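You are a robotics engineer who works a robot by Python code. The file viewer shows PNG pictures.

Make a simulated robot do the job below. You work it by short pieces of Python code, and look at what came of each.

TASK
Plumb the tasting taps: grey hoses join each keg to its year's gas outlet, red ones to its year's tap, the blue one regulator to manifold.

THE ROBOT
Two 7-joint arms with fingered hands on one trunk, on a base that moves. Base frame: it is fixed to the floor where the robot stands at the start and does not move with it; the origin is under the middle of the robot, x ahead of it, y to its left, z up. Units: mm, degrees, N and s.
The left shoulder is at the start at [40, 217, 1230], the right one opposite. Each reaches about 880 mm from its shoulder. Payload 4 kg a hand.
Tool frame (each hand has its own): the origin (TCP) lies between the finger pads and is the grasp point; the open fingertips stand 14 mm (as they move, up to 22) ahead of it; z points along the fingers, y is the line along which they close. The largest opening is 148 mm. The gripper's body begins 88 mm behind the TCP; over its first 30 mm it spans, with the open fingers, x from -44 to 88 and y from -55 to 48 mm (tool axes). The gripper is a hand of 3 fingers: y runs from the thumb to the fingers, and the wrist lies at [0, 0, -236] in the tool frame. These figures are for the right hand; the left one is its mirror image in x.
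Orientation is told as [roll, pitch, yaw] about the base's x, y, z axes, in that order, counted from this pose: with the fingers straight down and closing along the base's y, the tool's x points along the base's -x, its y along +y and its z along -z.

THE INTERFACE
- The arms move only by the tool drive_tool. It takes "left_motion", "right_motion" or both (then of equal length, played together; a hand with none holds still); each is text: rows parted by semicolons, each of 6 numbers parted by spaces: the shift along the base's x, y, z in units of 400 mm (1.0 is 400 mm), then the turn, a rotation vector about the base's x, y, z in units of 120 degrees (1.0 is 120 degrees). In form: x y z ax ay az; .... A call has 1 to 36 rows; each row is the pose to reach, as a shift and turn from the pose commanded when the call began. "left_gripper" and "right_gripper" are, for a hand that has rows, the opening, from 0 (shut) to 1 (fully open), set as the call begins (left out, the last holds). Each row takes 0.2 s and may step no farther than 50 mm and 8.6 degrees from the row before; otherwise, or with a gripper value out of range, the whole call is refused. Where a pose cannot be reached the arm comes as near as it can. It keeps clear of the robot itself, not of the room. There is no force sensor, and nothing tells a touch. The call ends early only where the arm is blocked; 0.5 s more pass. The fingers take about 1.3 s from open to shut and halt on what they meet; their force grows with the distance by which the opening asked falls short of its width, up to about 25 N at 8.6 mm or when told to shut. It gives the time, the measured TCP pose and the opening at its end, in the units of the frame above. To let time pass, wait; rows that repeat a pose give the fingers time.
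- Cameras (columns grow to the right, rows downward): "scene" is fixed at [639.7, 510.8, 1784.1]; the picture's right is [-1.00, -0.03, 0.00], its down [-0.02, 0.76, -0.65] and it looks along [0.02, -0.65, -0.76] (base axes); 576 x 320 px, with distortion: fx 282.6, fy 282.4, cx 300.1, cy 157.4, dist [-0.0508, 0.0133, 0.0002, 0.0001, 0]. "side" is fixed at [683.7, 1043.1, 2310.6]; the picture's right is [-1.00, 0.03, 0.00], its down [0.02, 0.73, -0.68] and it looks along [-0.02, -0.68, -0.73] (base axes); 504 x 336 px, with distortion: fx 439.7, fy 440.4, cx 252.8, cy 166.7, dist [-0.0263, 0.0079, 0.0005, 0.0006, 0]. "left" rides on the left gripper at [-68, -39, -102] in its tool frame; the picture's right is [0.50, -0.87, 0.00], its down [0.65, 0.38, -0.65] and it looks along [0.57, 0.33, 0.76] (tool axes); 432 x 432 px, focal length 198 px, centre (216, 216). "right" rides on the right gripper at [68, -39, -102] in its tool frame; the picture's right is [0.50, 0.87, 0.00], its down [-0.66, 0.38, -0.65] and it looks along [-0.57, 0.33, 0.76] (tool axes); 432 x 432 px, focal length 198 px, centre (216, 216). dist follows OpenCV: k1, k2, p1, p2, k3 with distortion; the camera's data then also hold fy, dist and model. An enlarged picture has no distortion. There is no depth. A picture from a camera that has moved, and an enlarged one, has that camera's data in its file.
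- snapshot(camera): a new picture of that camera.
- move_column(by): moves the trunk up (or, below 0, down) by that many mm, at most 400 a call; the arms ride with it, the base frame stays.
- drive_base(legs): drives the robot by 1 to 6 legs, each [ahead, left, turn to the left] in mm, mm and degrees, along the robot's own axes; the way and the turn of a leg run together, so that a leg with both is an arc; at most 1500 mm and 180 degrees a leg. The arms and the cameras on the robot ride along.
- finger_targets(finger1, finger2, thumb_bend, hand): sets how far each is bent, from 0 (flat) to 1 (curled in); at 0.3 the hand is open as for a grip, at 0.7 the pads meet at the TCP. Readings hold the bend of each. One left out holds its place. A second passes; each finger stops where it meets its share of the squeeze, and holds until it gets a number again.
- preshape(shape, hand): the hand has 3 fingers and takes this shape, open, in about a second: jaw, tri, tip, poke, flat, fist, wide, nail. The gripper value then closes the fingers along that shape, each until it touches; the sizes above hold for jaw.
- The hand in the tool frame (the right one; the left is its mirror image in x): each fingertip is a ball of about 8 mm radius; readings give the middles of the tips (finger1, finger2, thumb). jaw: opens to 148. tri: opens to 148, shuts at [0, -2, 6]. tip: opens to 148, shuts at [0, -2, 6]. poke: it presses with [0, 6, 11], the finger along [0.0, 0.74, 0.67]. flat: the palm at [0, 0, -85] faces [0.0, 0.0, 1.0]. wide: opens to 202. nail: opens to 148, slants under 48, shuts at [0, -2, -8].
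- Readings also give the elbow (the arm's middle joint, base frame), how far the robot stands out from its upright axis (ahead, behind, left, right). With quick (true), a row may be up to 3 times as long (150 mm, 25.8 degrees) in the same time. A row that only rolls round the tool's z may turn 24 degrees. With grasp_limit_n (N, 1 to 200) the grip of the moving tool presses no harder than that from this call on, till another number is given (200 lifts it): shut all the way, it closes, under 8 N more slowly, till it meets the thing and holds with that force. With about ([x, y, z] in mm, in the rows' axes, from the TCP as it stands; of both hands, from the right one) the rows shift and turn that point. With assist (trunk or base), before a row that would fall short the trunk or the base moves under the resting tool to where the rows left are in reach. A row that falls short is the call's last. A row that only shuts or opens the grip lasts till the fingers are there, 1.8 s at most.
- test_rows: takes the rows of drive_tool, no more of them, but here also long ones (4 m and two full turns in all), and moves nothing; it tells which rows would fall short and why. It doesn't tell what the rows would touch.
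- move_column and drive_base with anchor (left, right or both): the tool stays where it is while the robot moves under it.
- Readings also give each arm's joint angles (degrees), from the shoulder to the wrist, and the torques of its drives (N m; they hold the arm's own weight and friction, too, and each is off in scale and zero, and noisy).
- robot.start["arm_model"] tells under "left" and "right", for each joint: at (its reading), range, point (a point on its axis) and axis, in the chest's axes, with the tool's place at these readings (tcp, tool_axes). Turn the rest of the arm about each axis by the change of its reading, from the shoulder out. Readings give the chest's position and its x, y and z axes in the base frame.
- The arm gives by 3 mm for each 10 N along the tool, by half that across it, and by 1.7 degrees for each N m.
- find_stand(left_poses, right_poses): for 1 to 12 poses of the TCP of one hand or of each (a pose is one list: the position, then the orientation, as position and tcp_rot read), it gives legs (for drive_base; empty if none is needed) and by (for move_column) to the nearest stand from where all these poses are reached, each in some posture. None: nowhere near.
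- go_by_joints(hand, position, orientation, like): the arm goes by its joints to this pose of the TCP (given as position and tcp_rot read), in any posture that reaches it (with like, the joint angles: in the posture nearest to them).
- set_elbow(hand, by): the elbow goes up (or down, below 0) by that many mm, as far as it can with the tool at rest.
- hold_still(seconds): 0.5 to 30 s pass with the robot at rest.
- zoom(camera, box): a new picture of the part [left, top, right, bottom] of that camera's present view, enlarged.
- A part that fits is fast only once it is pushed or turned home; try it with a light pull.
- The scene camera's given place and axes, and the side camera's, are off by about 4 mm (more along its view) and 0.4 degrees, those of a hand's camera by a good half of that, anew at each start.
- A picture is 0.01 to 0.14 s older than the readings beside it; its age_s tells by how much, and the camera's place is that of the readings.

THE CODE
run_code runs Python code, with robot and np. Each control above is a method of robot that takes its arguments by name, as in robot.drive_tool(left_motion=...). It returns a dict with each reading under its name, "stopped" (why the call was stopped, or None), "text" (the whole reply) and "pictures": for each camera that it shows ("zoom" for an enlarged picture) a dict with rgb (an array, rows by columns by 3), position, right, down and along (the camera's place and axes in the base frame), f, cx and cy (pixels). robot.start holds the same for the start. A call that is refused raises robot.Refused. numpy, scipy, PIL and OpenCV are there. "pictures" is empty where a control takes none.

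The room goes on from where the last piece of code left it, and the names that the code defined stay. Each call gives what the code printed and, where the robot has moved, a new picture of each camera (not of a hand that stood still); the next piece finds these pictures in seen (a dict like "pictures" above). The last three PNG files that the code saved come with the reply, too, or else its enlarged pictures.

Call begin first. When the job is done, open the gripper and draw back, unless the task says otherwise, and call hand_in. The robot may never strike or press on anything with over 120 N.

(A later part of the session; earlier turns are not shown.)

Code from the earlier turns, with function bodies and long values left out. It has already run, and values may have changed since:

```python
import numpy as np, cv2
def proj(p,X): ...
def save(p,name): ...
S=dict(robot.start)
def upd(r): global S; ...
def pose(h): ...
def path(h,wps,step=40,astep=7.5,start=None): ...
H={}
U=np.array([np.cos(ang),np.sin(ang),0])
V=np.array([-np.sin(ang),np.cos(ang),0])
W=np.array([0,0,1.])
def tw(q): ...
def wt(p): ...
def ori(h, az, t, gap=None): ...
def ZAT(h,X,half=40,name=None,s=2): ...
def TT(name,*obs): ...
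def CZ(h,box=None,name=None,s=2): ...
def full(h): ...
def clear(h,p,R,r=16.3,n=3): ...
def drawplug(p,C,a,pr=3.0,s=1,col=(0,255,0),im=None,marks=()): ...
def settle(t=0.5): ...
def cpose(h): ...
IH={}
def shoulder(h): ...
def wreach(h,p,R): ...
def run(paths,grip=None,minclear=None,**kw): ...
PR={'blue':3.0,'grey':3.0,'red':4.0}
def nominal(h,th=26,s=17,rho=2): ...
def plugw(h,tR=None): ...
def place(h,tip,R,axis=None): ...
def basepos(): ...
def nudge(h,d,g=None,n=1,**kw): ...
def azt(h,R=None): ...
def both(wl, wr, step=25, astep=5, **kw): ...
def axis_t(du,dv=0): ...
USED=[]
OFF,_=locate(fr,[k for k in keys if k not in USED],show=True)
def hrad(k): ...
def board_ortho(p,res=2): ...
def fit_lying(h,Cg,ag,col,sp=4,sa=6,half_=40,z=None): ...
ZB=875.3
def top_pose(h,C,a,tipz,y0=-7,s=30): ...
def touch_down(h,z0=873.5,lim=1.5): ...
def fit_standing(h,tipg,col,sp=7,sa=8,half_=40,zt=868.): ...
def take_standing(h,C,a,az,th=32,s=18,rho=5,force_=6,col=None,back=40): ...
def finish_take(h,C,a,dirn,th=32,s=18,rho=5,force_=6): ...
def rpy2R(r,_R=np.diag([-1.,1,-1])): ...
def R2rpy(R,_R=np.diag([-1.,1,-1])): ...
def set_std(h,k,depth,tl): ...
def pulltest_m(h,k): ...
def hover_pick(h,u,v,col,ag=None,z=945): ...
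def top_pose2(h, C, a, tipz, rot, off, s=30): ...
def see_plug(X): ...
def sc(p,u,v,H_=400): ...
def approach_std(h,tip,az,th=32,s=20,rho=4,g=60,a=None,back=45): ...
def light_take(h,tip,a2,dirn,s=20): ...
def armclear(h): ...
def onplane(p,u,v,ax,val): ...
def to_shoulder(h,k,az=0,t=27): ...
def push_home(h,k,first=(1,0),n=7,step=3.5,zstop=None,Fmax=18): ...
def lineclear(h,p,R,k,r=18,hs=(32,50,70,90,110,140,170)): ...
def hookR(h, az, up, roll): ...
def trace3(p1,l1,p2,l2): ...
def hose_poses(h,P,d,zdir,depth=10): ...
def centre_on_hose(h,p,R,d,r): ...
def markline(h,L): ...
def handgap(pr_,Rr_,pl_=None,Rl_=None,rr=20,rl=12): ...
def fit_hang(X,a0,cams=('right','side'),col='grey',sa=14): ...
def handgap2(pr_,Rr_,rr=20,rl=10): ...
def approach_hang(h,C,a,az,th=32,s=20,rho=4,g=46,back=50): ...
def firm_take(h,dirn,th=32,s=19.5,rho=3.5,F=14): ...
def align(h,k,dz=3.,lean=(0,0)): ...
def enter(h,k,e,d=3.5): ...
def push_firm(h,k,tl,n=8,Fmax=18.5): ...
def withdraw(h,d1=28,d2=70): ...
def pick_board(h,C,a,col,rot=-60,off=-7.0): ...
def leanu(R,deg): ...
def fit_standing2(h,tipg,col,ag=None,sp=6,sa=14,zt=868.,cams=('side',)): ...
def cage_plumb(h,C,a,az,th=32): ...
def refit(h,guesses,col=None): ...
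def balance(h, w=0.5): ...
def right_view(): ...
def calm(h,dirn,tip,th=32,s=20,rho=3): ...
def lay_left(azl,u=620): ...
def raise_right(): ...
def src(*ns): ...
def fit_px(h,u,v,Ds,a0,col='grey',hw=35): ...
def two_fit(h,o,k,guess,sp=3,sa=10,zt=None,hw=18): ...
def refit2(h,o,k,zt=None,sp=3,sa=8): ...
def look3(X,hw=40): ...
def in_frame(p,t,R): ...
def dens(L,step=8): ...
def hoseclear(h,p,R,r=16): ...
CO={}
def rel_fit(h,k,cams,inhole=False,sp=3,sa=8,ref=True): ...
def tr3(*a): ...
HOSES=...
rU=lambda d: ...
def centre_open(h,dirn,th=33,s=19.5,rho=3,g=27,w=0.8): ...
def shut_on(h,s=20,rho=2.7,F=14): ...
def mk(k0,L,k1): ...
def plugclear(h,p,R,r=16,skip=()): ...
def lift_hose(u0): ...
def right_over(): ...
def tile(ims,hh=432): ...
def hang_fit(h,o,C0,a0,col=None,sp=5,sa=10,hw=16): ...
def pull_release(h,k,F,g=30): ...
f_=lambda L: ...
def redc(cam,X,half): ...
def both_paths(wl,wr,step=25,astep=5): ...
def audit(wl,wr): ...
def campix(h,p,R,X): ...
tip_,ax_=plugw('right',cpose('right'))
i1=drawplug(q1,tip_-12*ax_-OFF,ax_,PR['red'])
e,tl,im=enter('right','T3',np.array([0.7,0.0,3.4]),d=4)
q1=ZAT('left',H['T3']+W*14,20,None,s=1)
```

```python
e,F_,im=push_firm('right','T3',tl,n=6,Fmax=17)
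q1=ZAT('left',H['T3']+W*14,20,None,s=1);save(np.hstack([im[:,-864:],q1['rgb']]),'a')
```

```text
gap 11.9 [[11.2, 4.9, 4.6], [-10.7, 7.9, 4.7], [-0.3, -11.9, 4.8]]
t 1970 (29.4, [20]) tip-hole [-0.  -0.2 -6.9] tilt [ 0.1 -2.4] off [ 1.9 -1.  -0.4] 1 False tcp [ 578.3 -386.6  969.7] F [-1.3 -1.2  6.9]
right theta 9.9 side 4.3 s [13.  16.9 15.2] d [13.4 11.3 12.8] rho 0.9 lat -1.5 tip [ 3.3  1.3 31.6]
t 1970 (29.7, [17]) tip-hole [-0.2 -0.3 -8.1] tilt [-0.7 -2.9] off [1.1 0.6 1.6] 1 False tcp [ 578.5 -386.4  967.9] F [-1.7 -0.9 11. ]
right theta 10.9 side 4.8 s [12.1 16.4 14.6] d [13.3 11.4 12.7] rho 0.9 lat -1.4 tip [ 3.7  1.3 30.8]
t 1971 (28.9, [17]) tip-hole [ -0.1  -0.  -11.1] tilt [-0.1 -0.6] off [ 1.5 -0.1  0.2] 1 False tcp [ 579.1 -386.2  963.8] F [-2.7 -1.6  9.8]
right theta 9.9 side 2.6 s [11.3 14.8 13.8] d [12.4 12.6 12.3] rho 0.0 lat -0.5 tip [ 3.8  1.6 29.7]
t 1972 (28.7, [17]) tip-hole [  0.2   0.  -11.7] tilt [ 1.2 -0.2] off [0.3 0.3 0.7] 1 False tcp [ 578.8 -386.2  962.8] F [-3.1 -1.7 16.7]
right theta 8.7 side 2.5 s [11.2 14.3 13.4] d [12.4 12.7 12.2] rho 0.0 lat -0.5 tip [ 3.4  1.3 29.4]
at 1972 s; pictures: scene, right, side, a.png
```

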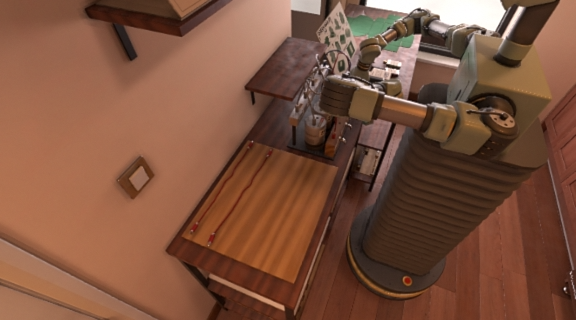

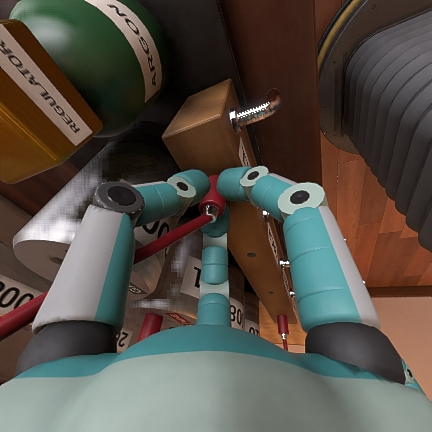

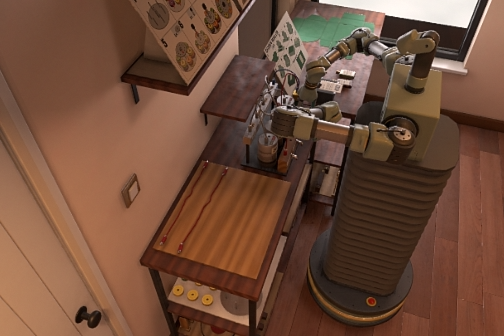

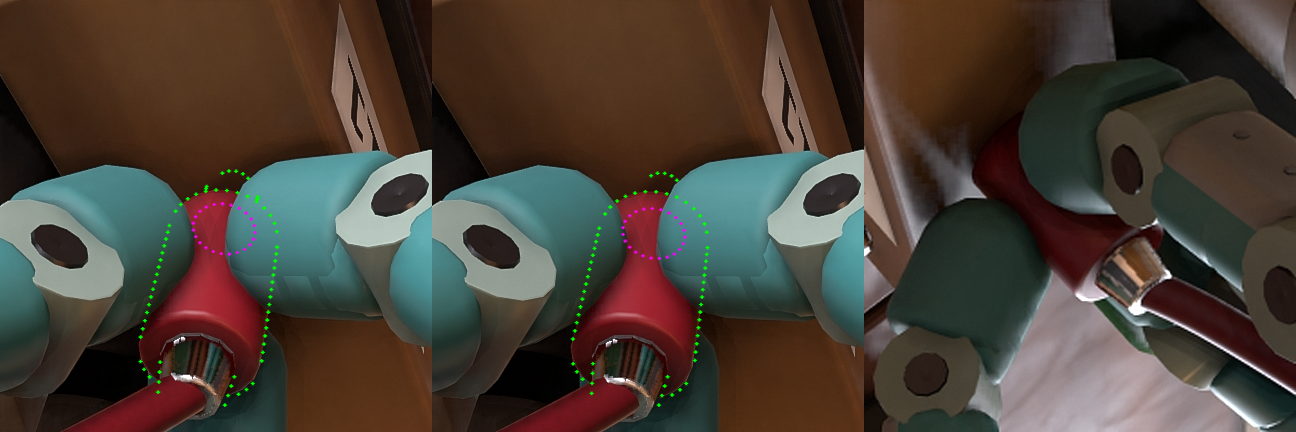

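```python
nudge('right',tw([-1,-0.6,0]))
e,tl,im=pull_release('right','T3',F_,g=28)
q1=ZAT('left',H['T3']+W*14,20,None,s=1);save(np.hstack([im,q1['rgb']]),'a')
```

```text
unloaded [ 2.1  2.2 -0.8]
pull 0.3 -5.8
pull -0.3 -9.5
t 1977 (51.1, [55]) tip-hole [  0.    0.5 -12.1] tilt [1.5 1.4] off [-0.2  0.4  0.7] 2 False tcp [ 578.2 -387.   968.2] F [ 0.4 -0.2 -1.2]
right theta 7.9 side 0.9 s [14.1 19.6 18.6] d [21.7 21.6 23.6] rho 0.3 lat -0.8 tip [ 3.   2.2 35.3]
at 1977 s; pictures: scene, right, side, a.png
```

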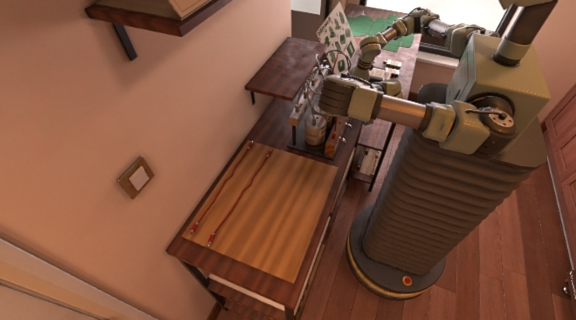

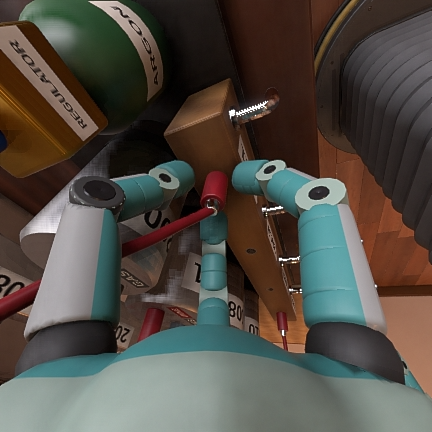

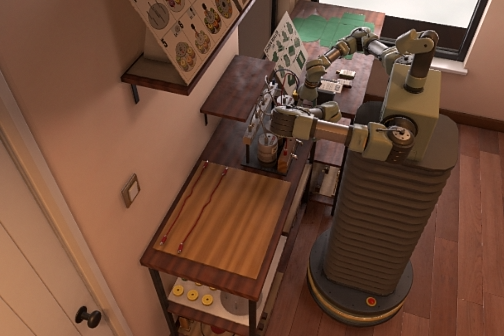

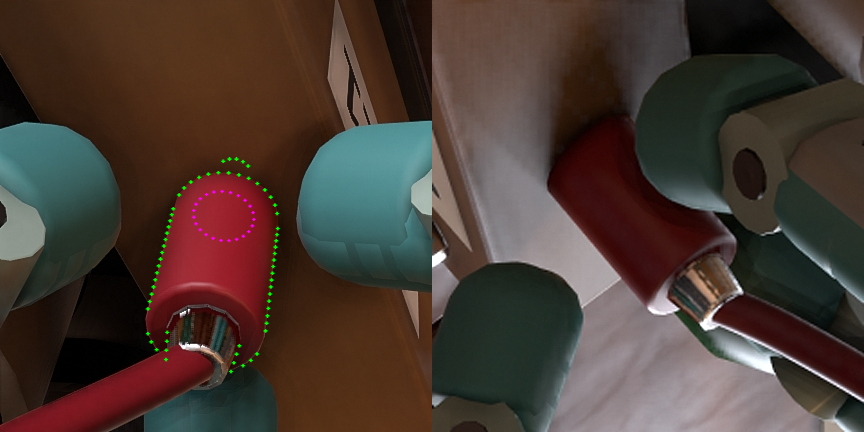

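```python
USED.append('T3')
t_,R_=pose('right')
run({'right':path('right',[(t_+W*22,None),(t_+W*40-45*U-5*V,None),(t_+W*90-85*U-20*V,None)],12,5)});settle(0.5)
pA=CZ('left',[216,60,432,330],'a',s=2)
print(pA['rgb'].shape)
pS=ZAT('scene',tw([640,-330,1080]),30,'b',s=2)
```

```text
(864, 864, 3)
at 1981 s; pictures: scene, right, side, a.png, b.png
```

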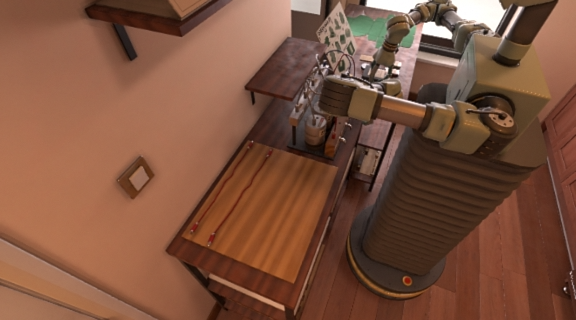

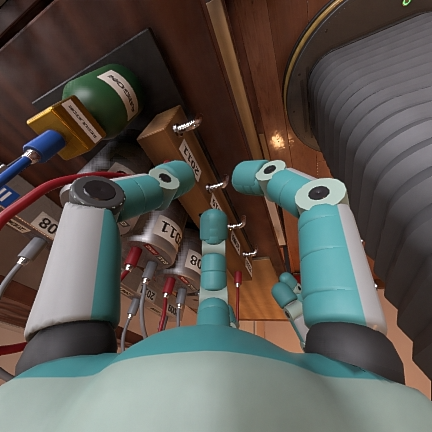

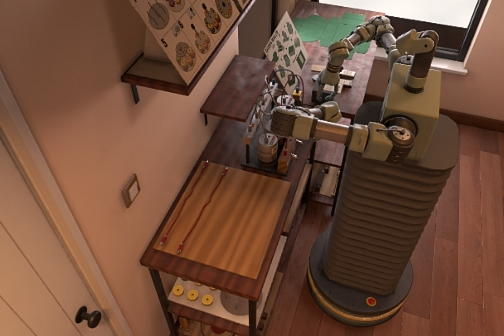

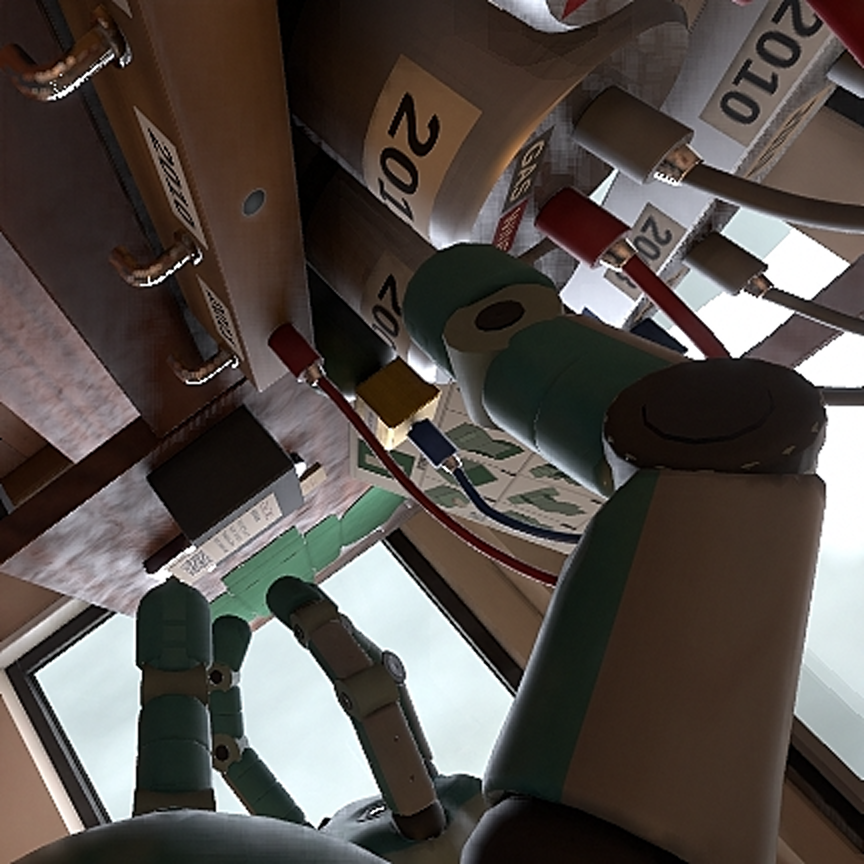

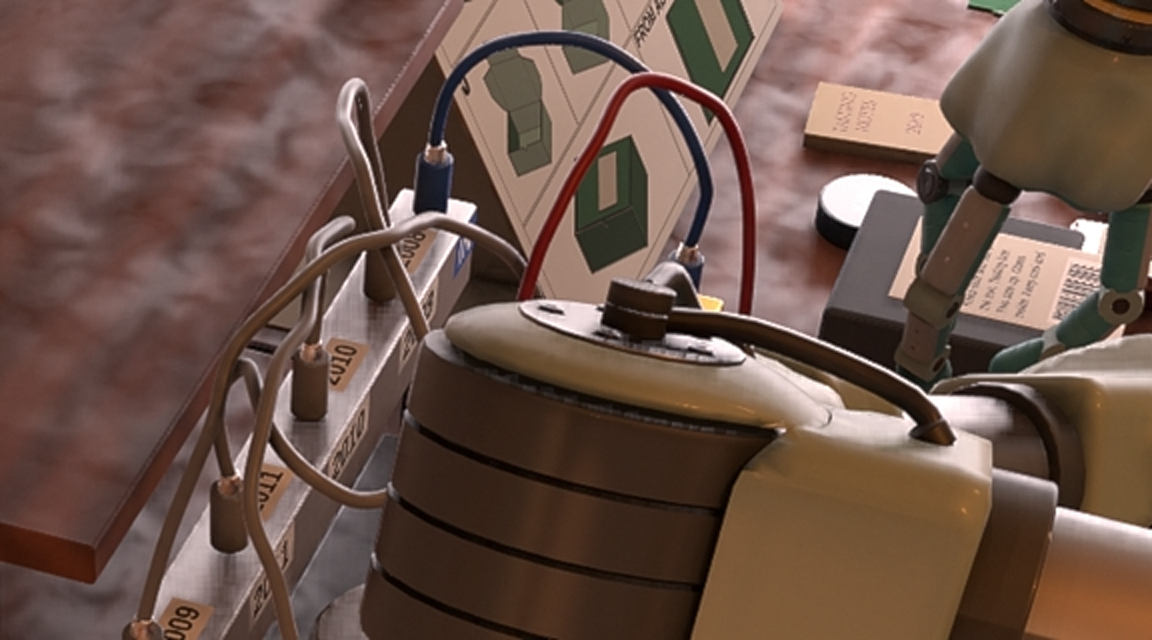

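```python
both([(tw([500,-200,1090]),ori('left',-50,20)),(tw([500,50,1130]),ori('left',-60,10)),(tw([560,250,1130]),ori('left',-60,0))],[(tw([490,-440,1110]),ori('right',30,20)),(tw([490,-480,1150]),ori('right',45,40)),(tw([500,-490,1170]),ori('right',48,45))],step=25,astep=6,grip={'right':110/148,'left':40/148});settle(0.5)
pA=CZ('right',[20,0,300,280],'a',s=2)
run({'right':path('right',[(tw([510,-470,1280]),ori('right',30,30)),(tw([575,-400,1300]),ori('right',15,14))],30,7)});settle(0.5)
pB=CZ('right',[60,0,380,320],'b',s=2)
```

```text
at 1991 s; pictures: scene, right, left, side, a.png, b.png
```

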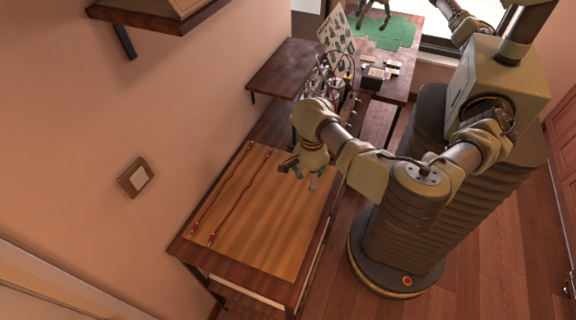

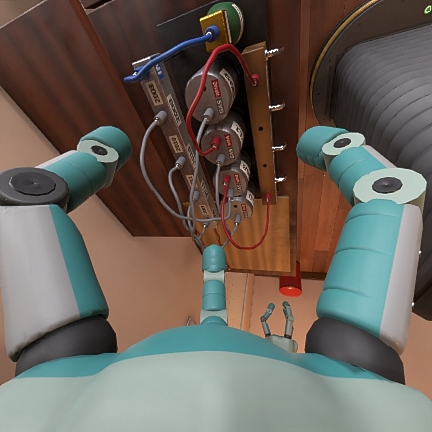

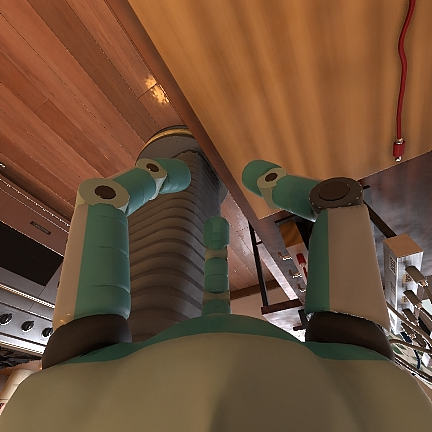

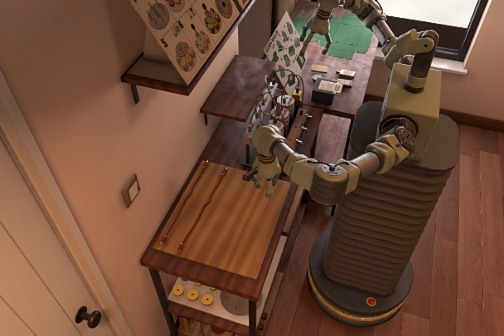

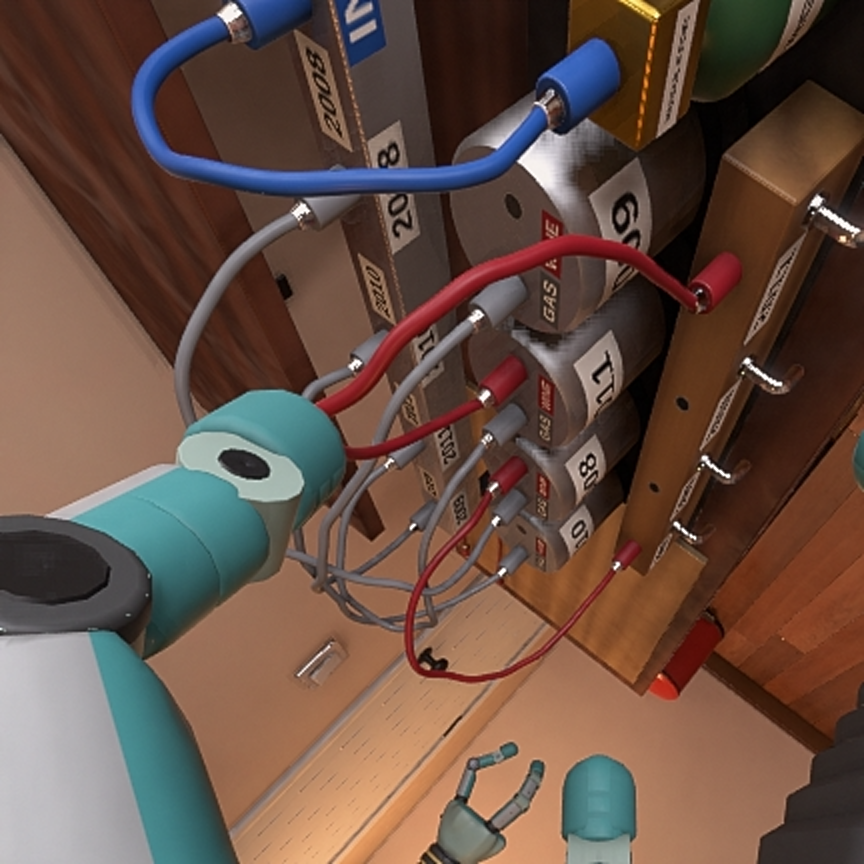

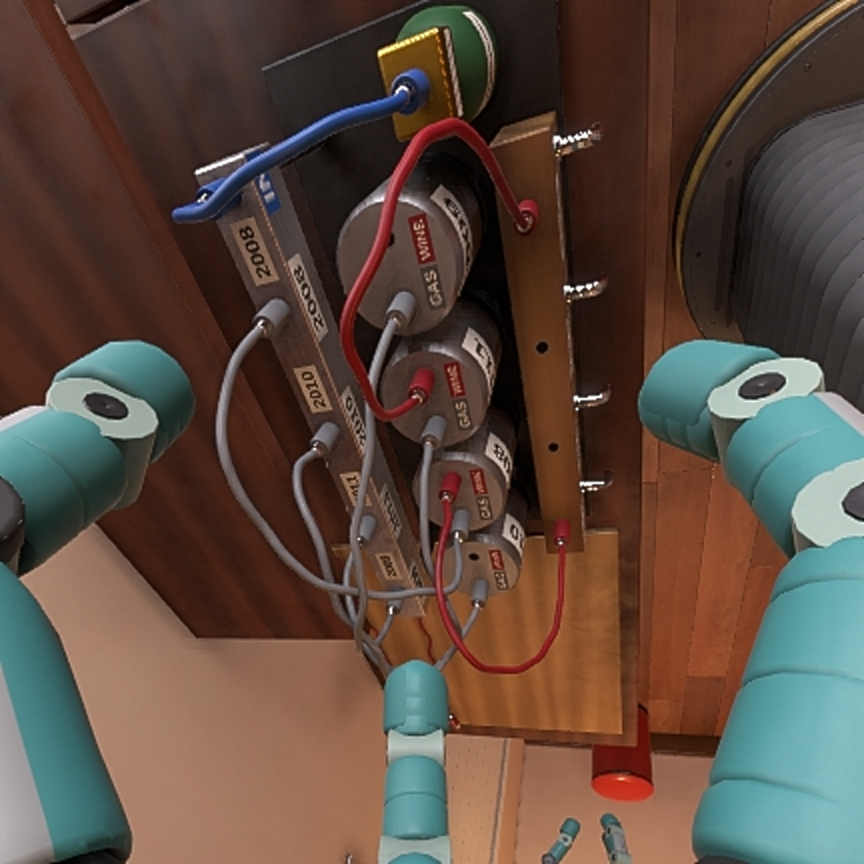

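```python
L_=tr3(pA,[(440,422),(390,448),(350,453),(325,408),(365,382),(395,340),(440,300),(500,268),(570,247),(620,253),(660,280)],pB,[(416,395),(400,410),(380,413),(362,385),(348,340),(352,300),(378,255),(392,195),(415,148),(450,127),(480,148),(505,190),(522,222)])
L2_=tr3(pA,[(180,45),(145,85),(150,135),(180,163),(270,180),(380,180),(470,175),(510,155)],pB,[(200,198),(180,215),(205,208),(245,172),(290,148),(340,118),(395,100)])
```

```text
[ 660. -323. 1075.] 0.1 14 | [ 658. -338. 1110.] 0.0 33 | [ 655. -359. 1132.] 0.1 51 | [ 655. -390. 1134.] 0.0 79 | [ 628. -422. 1129.] 0.9 120 | [ 637. -418. 1106.] 0.5 120 | [ 608. -453. 1106.] 0.1 159 | [ 604. -453. 1083.] 0.1 171 | [ 597. -448. 1054.] 0.2 187 | [ 592. -435. 1030.] 0.0 203 | [ 586. -412. 1004.] 0.2 221 | 
[ 736. -458. 1089.] 0.0 9 | [ 728. -458. 1110.] 0.1 17 | [ 710. -458. 1123.] 0.0 35 | [ 689. -462. 1128.] 0.1 51 | [ 661. -467. 1117.] 0.1 78 | [ 636. -470. 1097.] 0.0 103 | [ 621. -469. 1075.] 0.3 119 | [ 624. -467. 1056.] 2.9 119 |
at 1991 s; pictures: none, as the robot has not moved
```

```python
f_=lambda L:[tw(x) for x in L]
HOSES['RC']=dens([H['K2w'],H['K2w']+W*38]+f_([(660,-323,1075),(658,-338,1110),(655,-359,1132),(650,-390,1136),(633,-422,1125),(608,-453,1106),(604,-453,1083),(597,-448,1054),(592,-435,1030),(586,-412,1004)])+[H['T3']+W*34,H['T3']])
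for h_,k_ in [('right','K3w'),('left','K0w')]:
  for th_ in (12,20):
    sv_=IH[h_];IH[h_]=nominal(h_,th_,19.5,3)
    for az_ in (-75,-60,-45,-30,-15,0,15,30,45,60):
        p_,R_=place(h_,H[k_]-W*12,ori(h_,az_,th_),axis_t(0))
        hc=hoseclear(h_,p_,R_)
        print(h_,k_,th_,az_,clear(h_,p_,R_,n=2),plugclear(h_,p_,R_),{k:v for k,v in hc.items() if v<15},round(wreach(h_,p_,R_)))
    IH[h_]=sv_
```

```text
right K3w 12 -75 [('keg3', 7.0), ('man', 26.2)] ('K3g', -6.1) {'K3M0': -3, 'RC': -22} 484
right K3w 12 -60 [('keg3', 7.0), ('man', 26.7)] ('K3g', 2.4) {'K3M0': 7, 'RC': -22} 472
right K3w 12 -45 [('keg3', 7.0), ('man', 29.0)] ('K3g', 10.8) {'RC': -21} 461
right K3w 12 -30 [('keg3', 7.0), ('man', 33.0)] ('K3g', 13.5) {'B': 14, 'RC': -19} 454
right K3w 12 -15 [('keg3', 7.0), ('reg', 37.0)] ('K3g', 7.4) {'B': 11, 'K3M0': 7, 'RC': -18} 450
right K3w 12 0 [('keg3', 7.0), ('reg', 39.3)] ('K3g', 0.8) {'B': 12, 'K3M0': -4, 'RC': -16} 450
right K3w 12 15 [('keg3', 7.0), ('reg', 37.6)] ('K3g', -3.1) {'B': 10, 'K3M0': -6, 'RC': -16} 454
right K3w 12 30 [('keg3', 7.0), ('man', 33.0)] ('K3g', -1.3) {'B': 9, 'K3M0': 1, 'RC': -15} 462
right K3w 12 45 [('keg3', 7.0), ('man', 29.0)] ('K3g', 4.6) {'B': 6, 'K3M0': 7, 'RC': -13} 473
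right K3w 12 60 [('keg3', 7.0), ('man', 26.7)] ('K3g', 10.9) {'B': -5, 'K3M0': 14, 'RC': -10} 485
right K3w 20 -75 [('keg3', 4.4), ('man', 27.2)] ('K3g', -7.7) {'K3M0': -2, 'RC': -24} 477
right K3w 20 -60 [('keg3', 4.4), ('man', 28.4)] ('K3g', 2.2) {'K3M0': 8, 'RC': -20} 456
right K3w 20 -45 [('keg3', 4.4), ('man', 31.2)] ('K3g', 10.9) {'RC': -16} 439
right K3w 20 -30 [('keg3', 4.4), ('man', 35.6)] ('K3g', 12.1) {'K3M0': 11, 'RC': -17} 426
right K3w 20 -15 [('keg3', 4.4), ('reg', 37.4)] ('K3g', 5.2) {'B': 13, 'K3M0': 1, 'RC': -12} 419
right K3w 20 0 [('keg3', 4.4), ('reg', 39.6)] ('K3g', -0.4) {'B': 10, 'K3M0': -6, 'RC': -10} 420
right K3w 20 15 [('keg3', 4.4), ('reg', 36.4)] ('K3g', -2.2) {'B': 9, 'K3M0': -1, 'RC': -13} 427
right K3w 20 30 [('keg3', 4.4), ('reg', 30.8)] ('K3g', 1.2) {'B': 3, 'K3M0': 3, 'RC': -15} 440
right K3w 20 45 [('keg3', 4.4), ('reg', 26.4)] ('K3g', 7.4) {'B': 1, 'K3M0': 9, 'RC': -13} 458
right K3w 20 60 [('keg3', 4.4), ('reg', 23.7)] ('R', 3.8) {'B': -12, 'RC': -9} 479
left K0w 12 -75 [('keg0', 6.9), ('keg1', 23.6)] ('K0g', -6.0) {'RB': -2, 'M2K0': -15, 'M1K2': -13} 515
left K0w 12 -60 [('keg0', 6.9), ('keg1', 21.1)] ('K0g', 2.5) {'RB': -6, 'M2K0': -9, 'M1K2': -9} 505
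left K0w 12 -45 [('keg0', 6.9), ('keg1', 19.4)] ('K0g', 10.9) {'RB': -8, 'M3K1': 14, 'M2K0': -4, 'M1K2': -4} 498
left K0w 12 -30 [('keg0', 6.9), ('keg1', 18.4)] ('K1g', 10.5) {'RB': -11, 'M3K1': 7, 'M2K0': -8, 'M1K2': 0} 494
left K0w 12 -15 [('keg0', 6.9), ('keg1', 18.2)] ('K0g', 7.4) {'RB': -19, 'M3K1': 7, 'M2K0': -5, 'M1K2': -1} 495
left K0w 12 0 [('keg0', 6.9), ('keg1', 18.9)] ('K0g', 0.8) {'RB': -24, 'M3K1': 13, 'M2K0': -5, 'M1K2': -6} 499
left K0w 12 15 [('keg0', 6.9), ('keg1', 20.3)] ('K0g', -3.0) {'RB': -28, 'M2K0': -9, 'M1K2': -4} 507
left K0w 12 30 [('keg0', 6.9), ('keg1', 20.6)] ('K0g', -1.2) {'RB': -30, 'M2K0': -3, 'M1K2': -2} 518
left K0w 12 45 [('keg0', 6.9), ('keg1', 16.9)] ('K0g', 4.7) {'RB': -28, 'M2K0': 6, 'M1K2': -3} 530
left K0w 12 60 [('keg0', 6.9), ('keg1', 14.1)] ('K0g', 10.9) {'RB': -25, 'M3K1': 8, 'M2K0': 3, 'M1K2': -5} 544
left K0w 20 -75 [('keg0', 4.3), ('keg1', 24.2)] ('K0g', -7.6) {'RB': 3, 'M2K0': -6, 'M1K2': 2} 498
left K0w 20 -60 [('keg0', 4.3), ('keg1', 21.7)] ('K0g', 2.2) {'RB': -6, 'M2K0': -3, 'M1K2': 7} 481
left K0w 20 -45 [('keg0', 4.3), ('keg1', 20.0)] ('K0g', 10.9) {'RB': -12, 'M2K0': -7, 'M1K2': 12} 469
left K0w 20 -30 [('keg0', 4.3), ('keg1', 19.0)] ('K0g', 12.2) {'RB': -17, 'M3K1': 12, 'M2K0': -3, 'M1K2': 13} 463
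left K0w 20 -15 [('keg0', 4.3), ('keg1', 18.8)] ('K0g', 5.2) {'RB': -27, 'M3K1': 8, 'M2K0': -3, 'M1K2': 9} 464
left K0w 20 0 [('keg0', 4.3), ('keg1', 19.4)] ('K0g', -0.4) {'RB': -36, 'M3K1': 10, 'M2K0': -8, 'M1K2': 1} 472
left K0w 20 15 [('keg0', 4.3), ('keg1', 20.8)] ('K0g', -2.2) {'RB': -41, 'M2K0': -6, 'M1K2': -5} 485
left K0w 20 30 [('keg0', 4.3), ('keg1', 19.5)] ('K0g', 1.2) {'RB': -37, 'M3K1': 14, 'M2K0': 1, 'M1K2': -4} 503
left K0w 20 45 [('keg0', 4.3), ('keg1', 14.8)] ('K0g', 7.5) {'RB': -31, 'M3K1': 10, 'M2K0': 9, 'M1K2': 0} 524
left K0w 20 60 [('keg0', 4.3), ('keg1', 11.4)] ('K1g', 9.2) {'RB': -30, 'M3K1': 0, 'M1K2': -1} 546
at 1991 s; pictures: none, as the robot has not moved
```

```python
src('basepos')
run({'right':path('right',[(tw([500,-440,1270]),ori('right',35,14)),(tw([470,-470,1200]),ori('right',50,14))],30,7)},grip={'right':48/148})
print(basepos())
r_=upd(robot.drive_base(legs=[[60,85,0]]));print(r_['stopped'],basepos())
print(wt(pose('left')[0]).round(),wt(pose('right')[0]).round(),wt(shoulder('left')).round(),wt(shoulder('right')).round())
```

```text
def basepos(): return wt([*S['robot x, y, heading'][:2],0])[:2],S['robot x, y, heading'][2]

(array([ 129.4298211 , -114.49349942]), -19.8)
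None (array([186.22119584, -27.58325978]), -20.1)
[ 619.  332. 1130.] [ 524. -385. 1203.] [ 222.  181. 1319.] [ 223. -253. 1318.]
at 1996 s; pictures: scene, right, left, side
```

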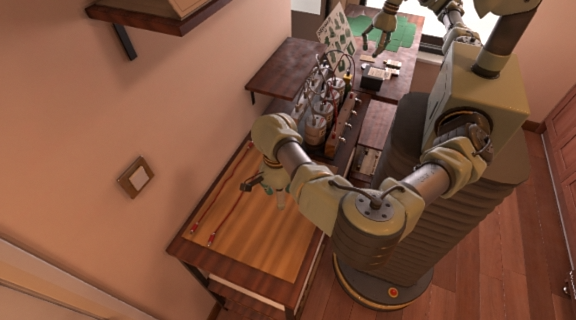

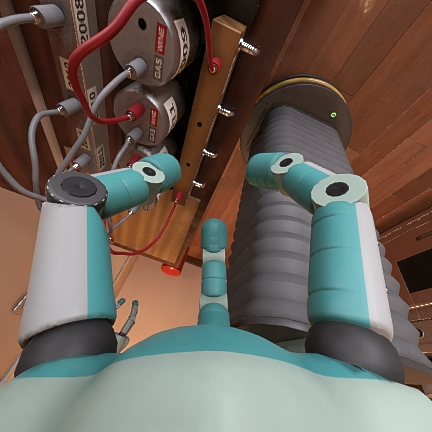

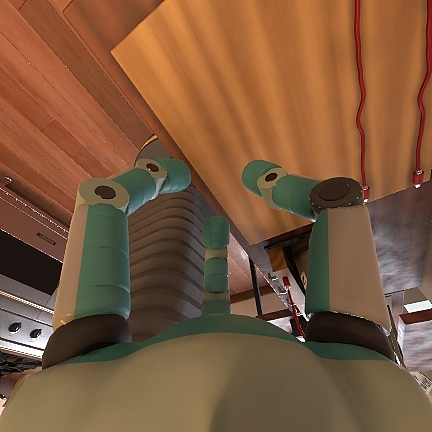

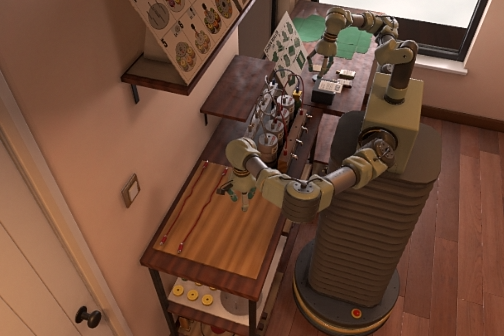

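```python
run({'left':path('left',[(tw([600,420,1130]),None)],30,7)})
r_=upd(robot.drive_base(legs=[[0,0,-30],[-70,121,0]]));print(r_['stopped'],basepos())
print(wt(pose('left')[0]).round(),wt(pose('right')[0]).round(),wt(shoulder('left')).round(),wt(shoulder('right')).round(),S['left_joint angles'])
upd(robot.preshape(shape='nail',hand='left'))
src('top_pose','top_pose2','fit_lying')
for u_,v_ in ((838,445),(915,445)):
    Cg=tw([u_,v_,ZB]);p_,R_=top_pose('left',Cg,V,945,y0=-8);print(u_,wreach('left',p_,R_),azt('left',R_) if False else '',clear('left',p_,R_))
    for rot_ in (-60,60):
        p_,R_=top_pose2('left',Cg,V,875,rot_,-7,s=31.5);print('  ',rot_,round(wreach('left',p_,R_)),clear('left',p_,R_,r=30))
```

```text
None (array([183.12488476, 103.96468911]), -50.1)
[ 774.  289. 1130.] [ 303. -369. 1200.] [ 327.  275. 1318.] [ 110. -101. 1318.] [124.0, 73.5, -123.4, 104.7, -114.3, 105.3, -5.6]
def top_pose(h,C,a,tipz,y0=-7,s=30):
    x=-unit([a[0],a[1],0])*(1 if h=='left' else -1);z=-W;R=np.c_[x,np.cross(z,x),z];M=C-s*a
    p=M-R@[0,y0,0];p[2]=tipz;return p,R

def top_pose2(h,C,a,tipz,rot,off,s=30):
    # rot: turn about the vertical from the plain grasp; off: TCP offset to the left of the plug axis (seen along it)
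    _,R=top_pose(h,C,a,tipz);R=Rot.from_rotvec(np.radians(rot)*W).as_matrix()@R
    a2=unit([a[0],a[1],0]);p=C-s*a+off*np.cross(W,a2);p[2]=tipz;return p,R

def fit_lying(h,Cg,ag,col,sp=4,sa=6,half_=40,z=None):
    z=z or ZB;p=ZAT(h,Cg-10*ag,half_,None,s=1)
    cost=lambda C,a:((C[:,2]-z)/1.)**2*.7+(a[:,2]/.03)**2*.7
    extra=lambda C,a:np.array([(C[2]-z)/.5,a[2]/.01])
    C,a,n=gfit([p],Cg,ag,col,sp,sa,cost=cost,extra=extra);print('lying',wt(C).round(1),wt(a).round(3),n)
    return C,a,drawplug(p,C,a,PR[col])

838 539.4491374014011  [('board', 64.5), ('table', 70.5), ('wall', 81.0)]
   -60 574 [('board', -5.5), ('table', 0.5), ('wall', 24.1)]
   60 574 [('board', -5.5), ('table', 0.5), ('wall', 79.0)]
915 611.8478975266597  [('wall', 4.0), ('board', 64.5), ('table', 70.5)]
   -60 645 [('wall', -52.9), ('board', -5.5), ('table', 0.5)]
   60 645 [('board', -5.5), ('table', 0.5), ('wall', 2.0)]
at 2002 s; pictures: scene, right, left, side
```

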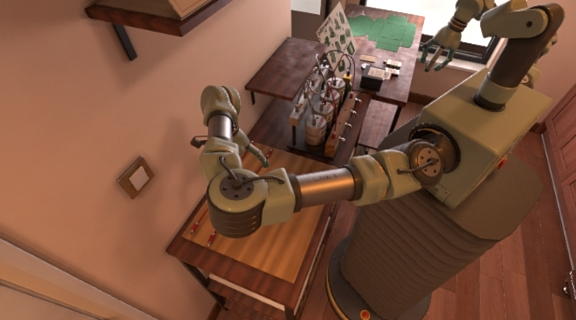

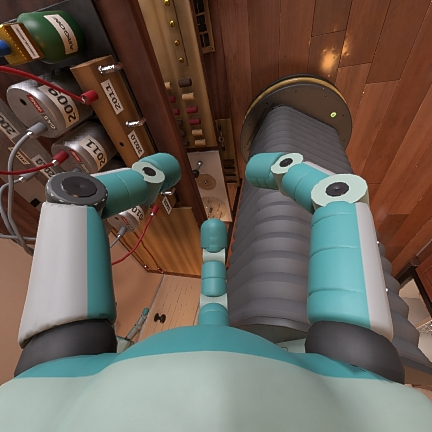

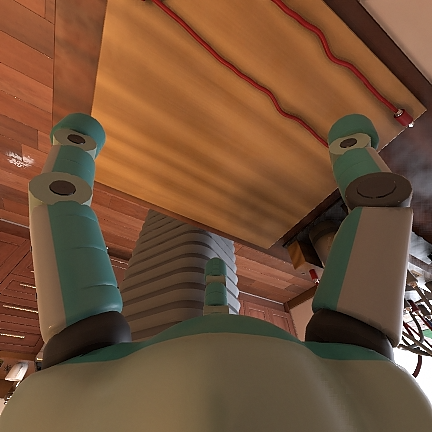

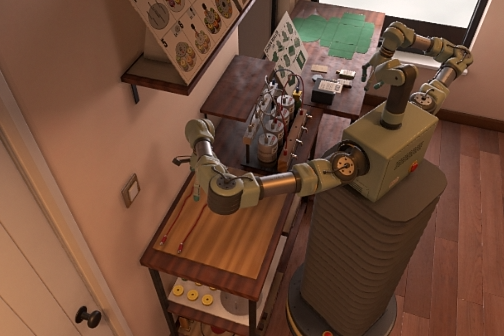

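```python
C_,a_,im=hover_pick('left',838,445,'red');save(im,'a');print(S['left_joint angles'])
```

```text
lying [834.8 452.3 875.4] [-0.179  0.984 -0.   ] (48.8, [67])
[93.7, 75.9, -122.0, 79.5, -103.9, 73.2, 11.4]
at 2005 s; pictures: scene, left, side, a.png
```

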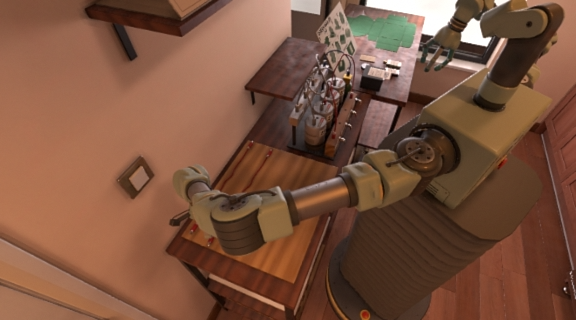

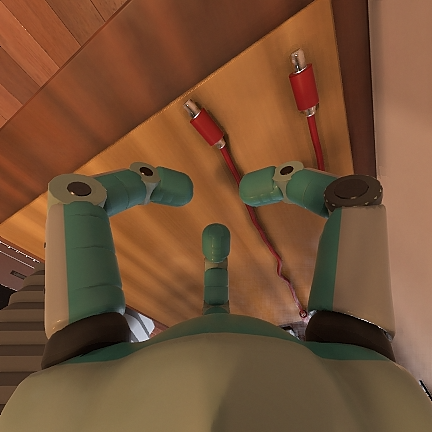

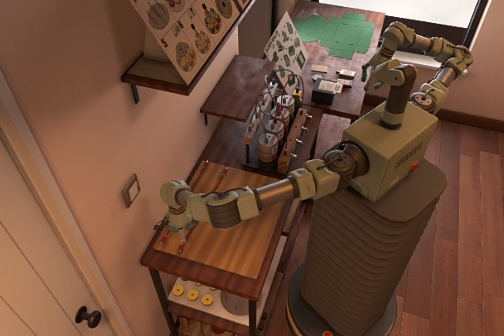

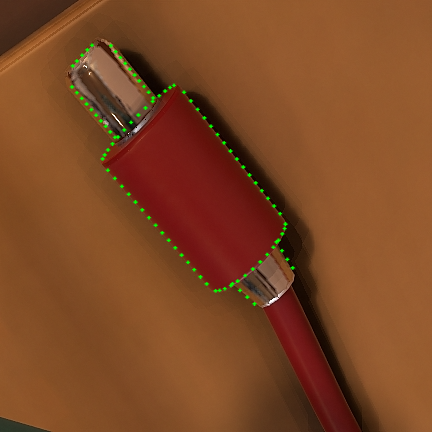

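```python
im=pick_board('left',C_,a_,'red',rot=60);save(im,'a');print(S['left_joint angles'])
```

```text
lying [835.5 450.6 874.6] [-0.183  0.983  0.004] (39.5, [67])
(np.float64(1.7754343325497906), np.float64(0.4629180688192124), None)
touch [848.  421.7 867.5] [ 0.3 -0.   2.9]
gap 15.5 [[-15.1, 8.4, -8.7], [7.1, 3.6, -9.6], [0.6, -18.0, -9.1]]
[[-14.7, 7.5, -7.8], [1.8, 1.4, -7.1], [-0.4, -13.1, -9.5]]
[80.1, 70.5, -115.6, 68.0, -97.5, 66.2, 77.8]
at 2017 s; pictures: scene, left, side, a.png
```

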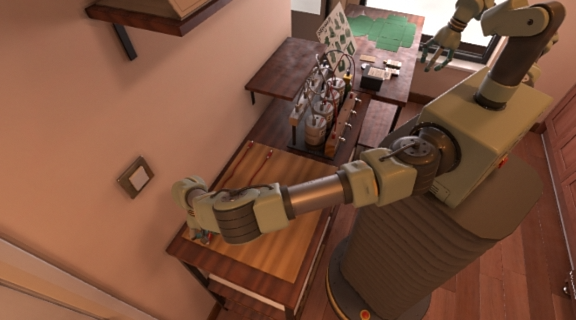

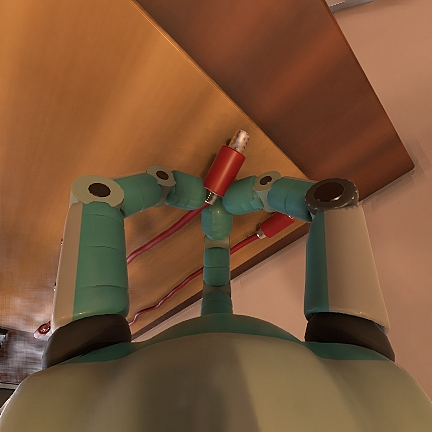

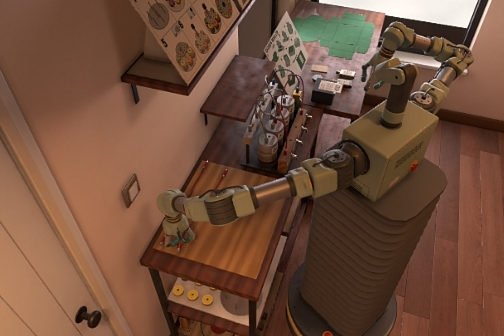

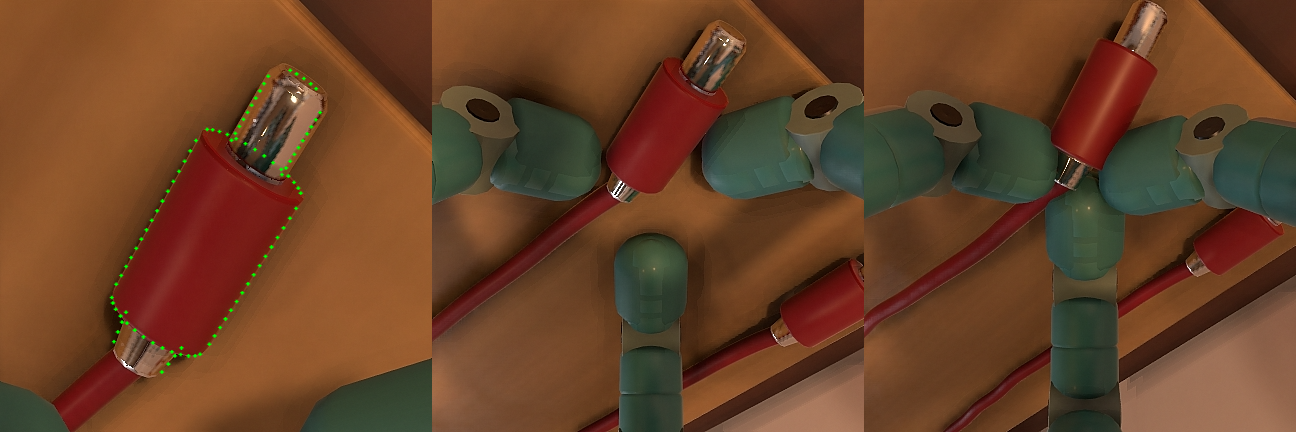

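```python
run({'left':path('left',[(tw([810,410,930]),None),(tw([715,400,970]),None)],16,6)})
im1=CZ('left',[130,100,310,280],None,s=1)['rgb']
r_=upd(robot.drive_base(legs=[[72,-121,0],[0,0,30.2]],anchor='left'));print(r_['stopped'],basepos())
im2=CZ('left',[130,100,310,280],None,s=1)['rgb'];save(np.hstack([im1,im2]),'a')
print(wt(pose('left')[0]).round(),wt(pose('right')[0]).round(),S['left_joint angles'],S['left_fingertips'])
```

```text
None (array([184.87007332, -31.16578235]), -20.9)
[720. 393. 970.] [ 523. -391. 1202.] [87.4, 54.9, -108.3, 76.9, -111.1, 82.9, 68.5] [[-14.5, 6.6, -8.6], [1.2, 0.7, -7.3], [0.1, -12.0, -8.4]]
at 2028 s; pictures: scene, right, left, side, a.png
```

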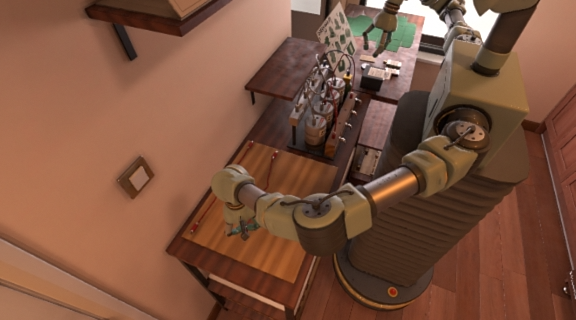

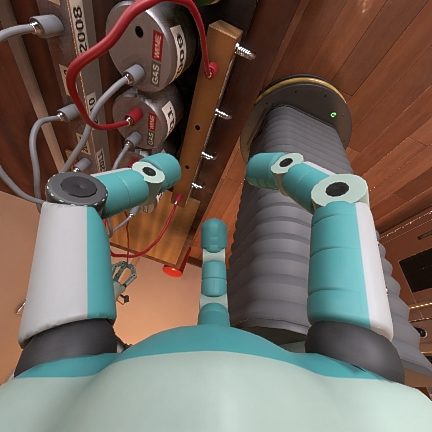

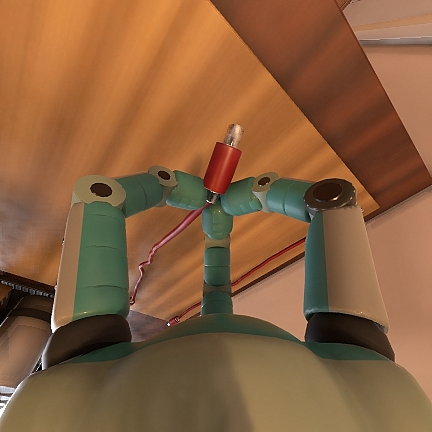

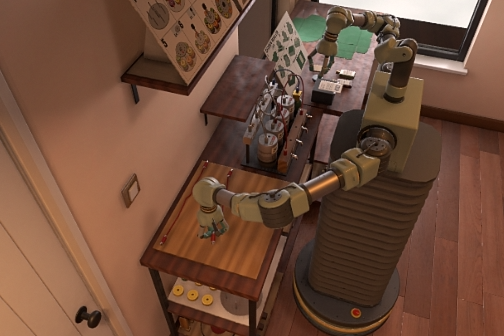

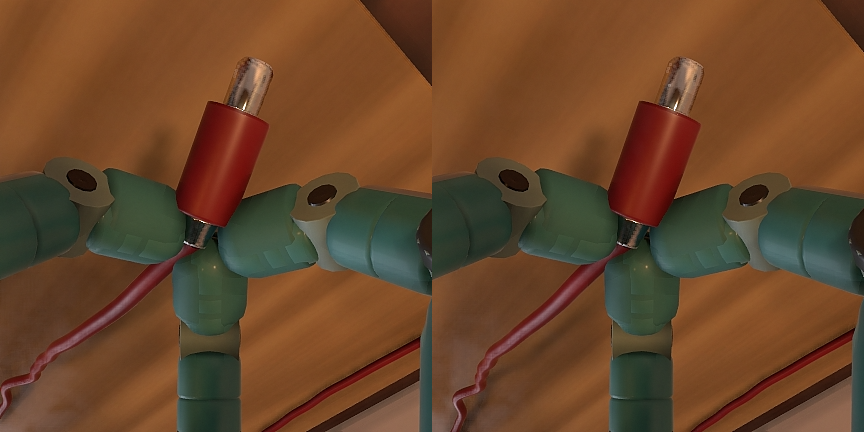

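```python
lift_hose(715);right_over();settle(6)
pR=CZ('right',[108,60,324,276],None,s=2);pL=CZ('left',[60,108,276,324],None,s=2);save(np.hstack([pR['rgb'],pL['rgb']]),'a')
print(proj(pR,tw([610,207,940])),proj(pL,tw([610,207,940])))
```

```text
hose clearance 65 gap 249
[216.16715042 314.06081425] [301.27781892 -83.63088184]
at 2045 s; pictures: scene, right, left, side, a.png
```

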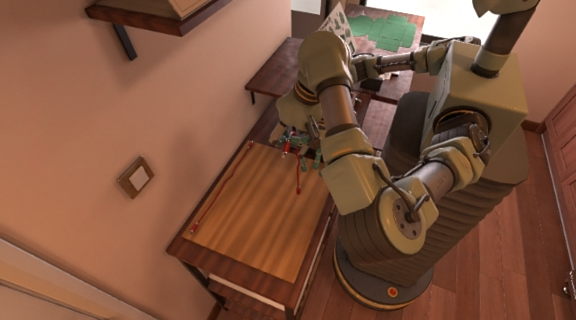

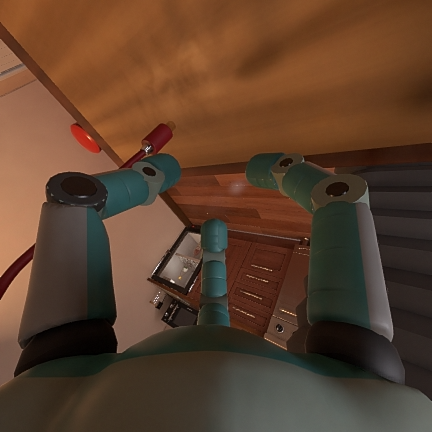

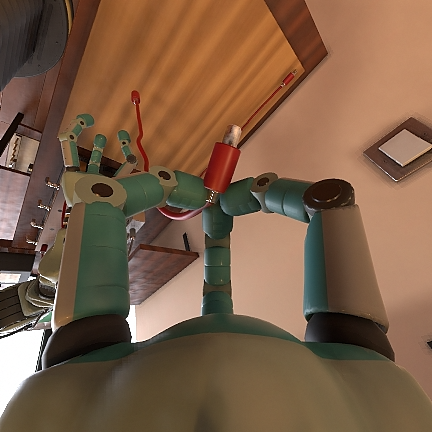

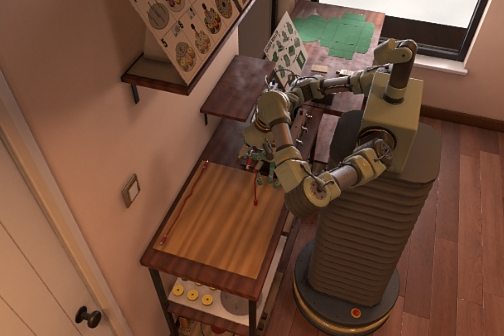

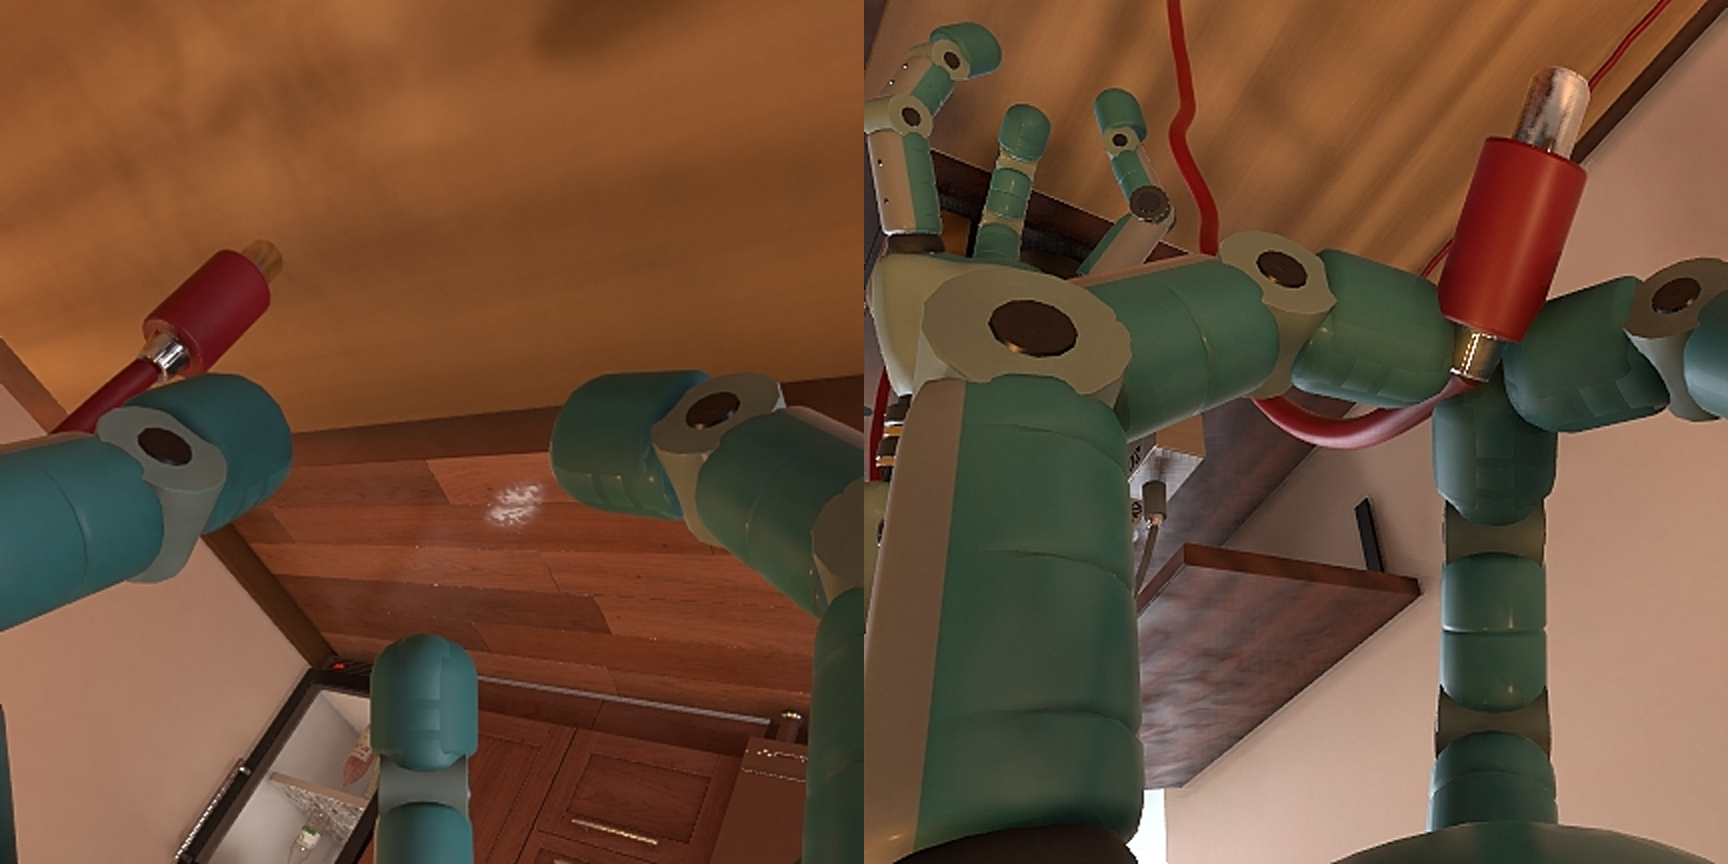

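```python
fR=full('right');fL=full('left')
X_=TT('plug',(fR,158,138),(fL,136,97))
C_,a_,im=hang_fit('right','side',X_-13*W,-W,hw=12);save(im,'a')
```

```text
plug [616.2 195.5 952. ] [0.2, 0.2]
(71.3, [49, 31]) [616.4 186.  942. ] [ 0.01 -0.03 -1.  ] right theta 33.7 side 0.3 s [33.8 59.  59. ] d [97.4 80.  52.6] rho 78.1 lat 34.0 tip [  0.4 -39.6  93.9]
at 2046 s; pictures: a.png
```

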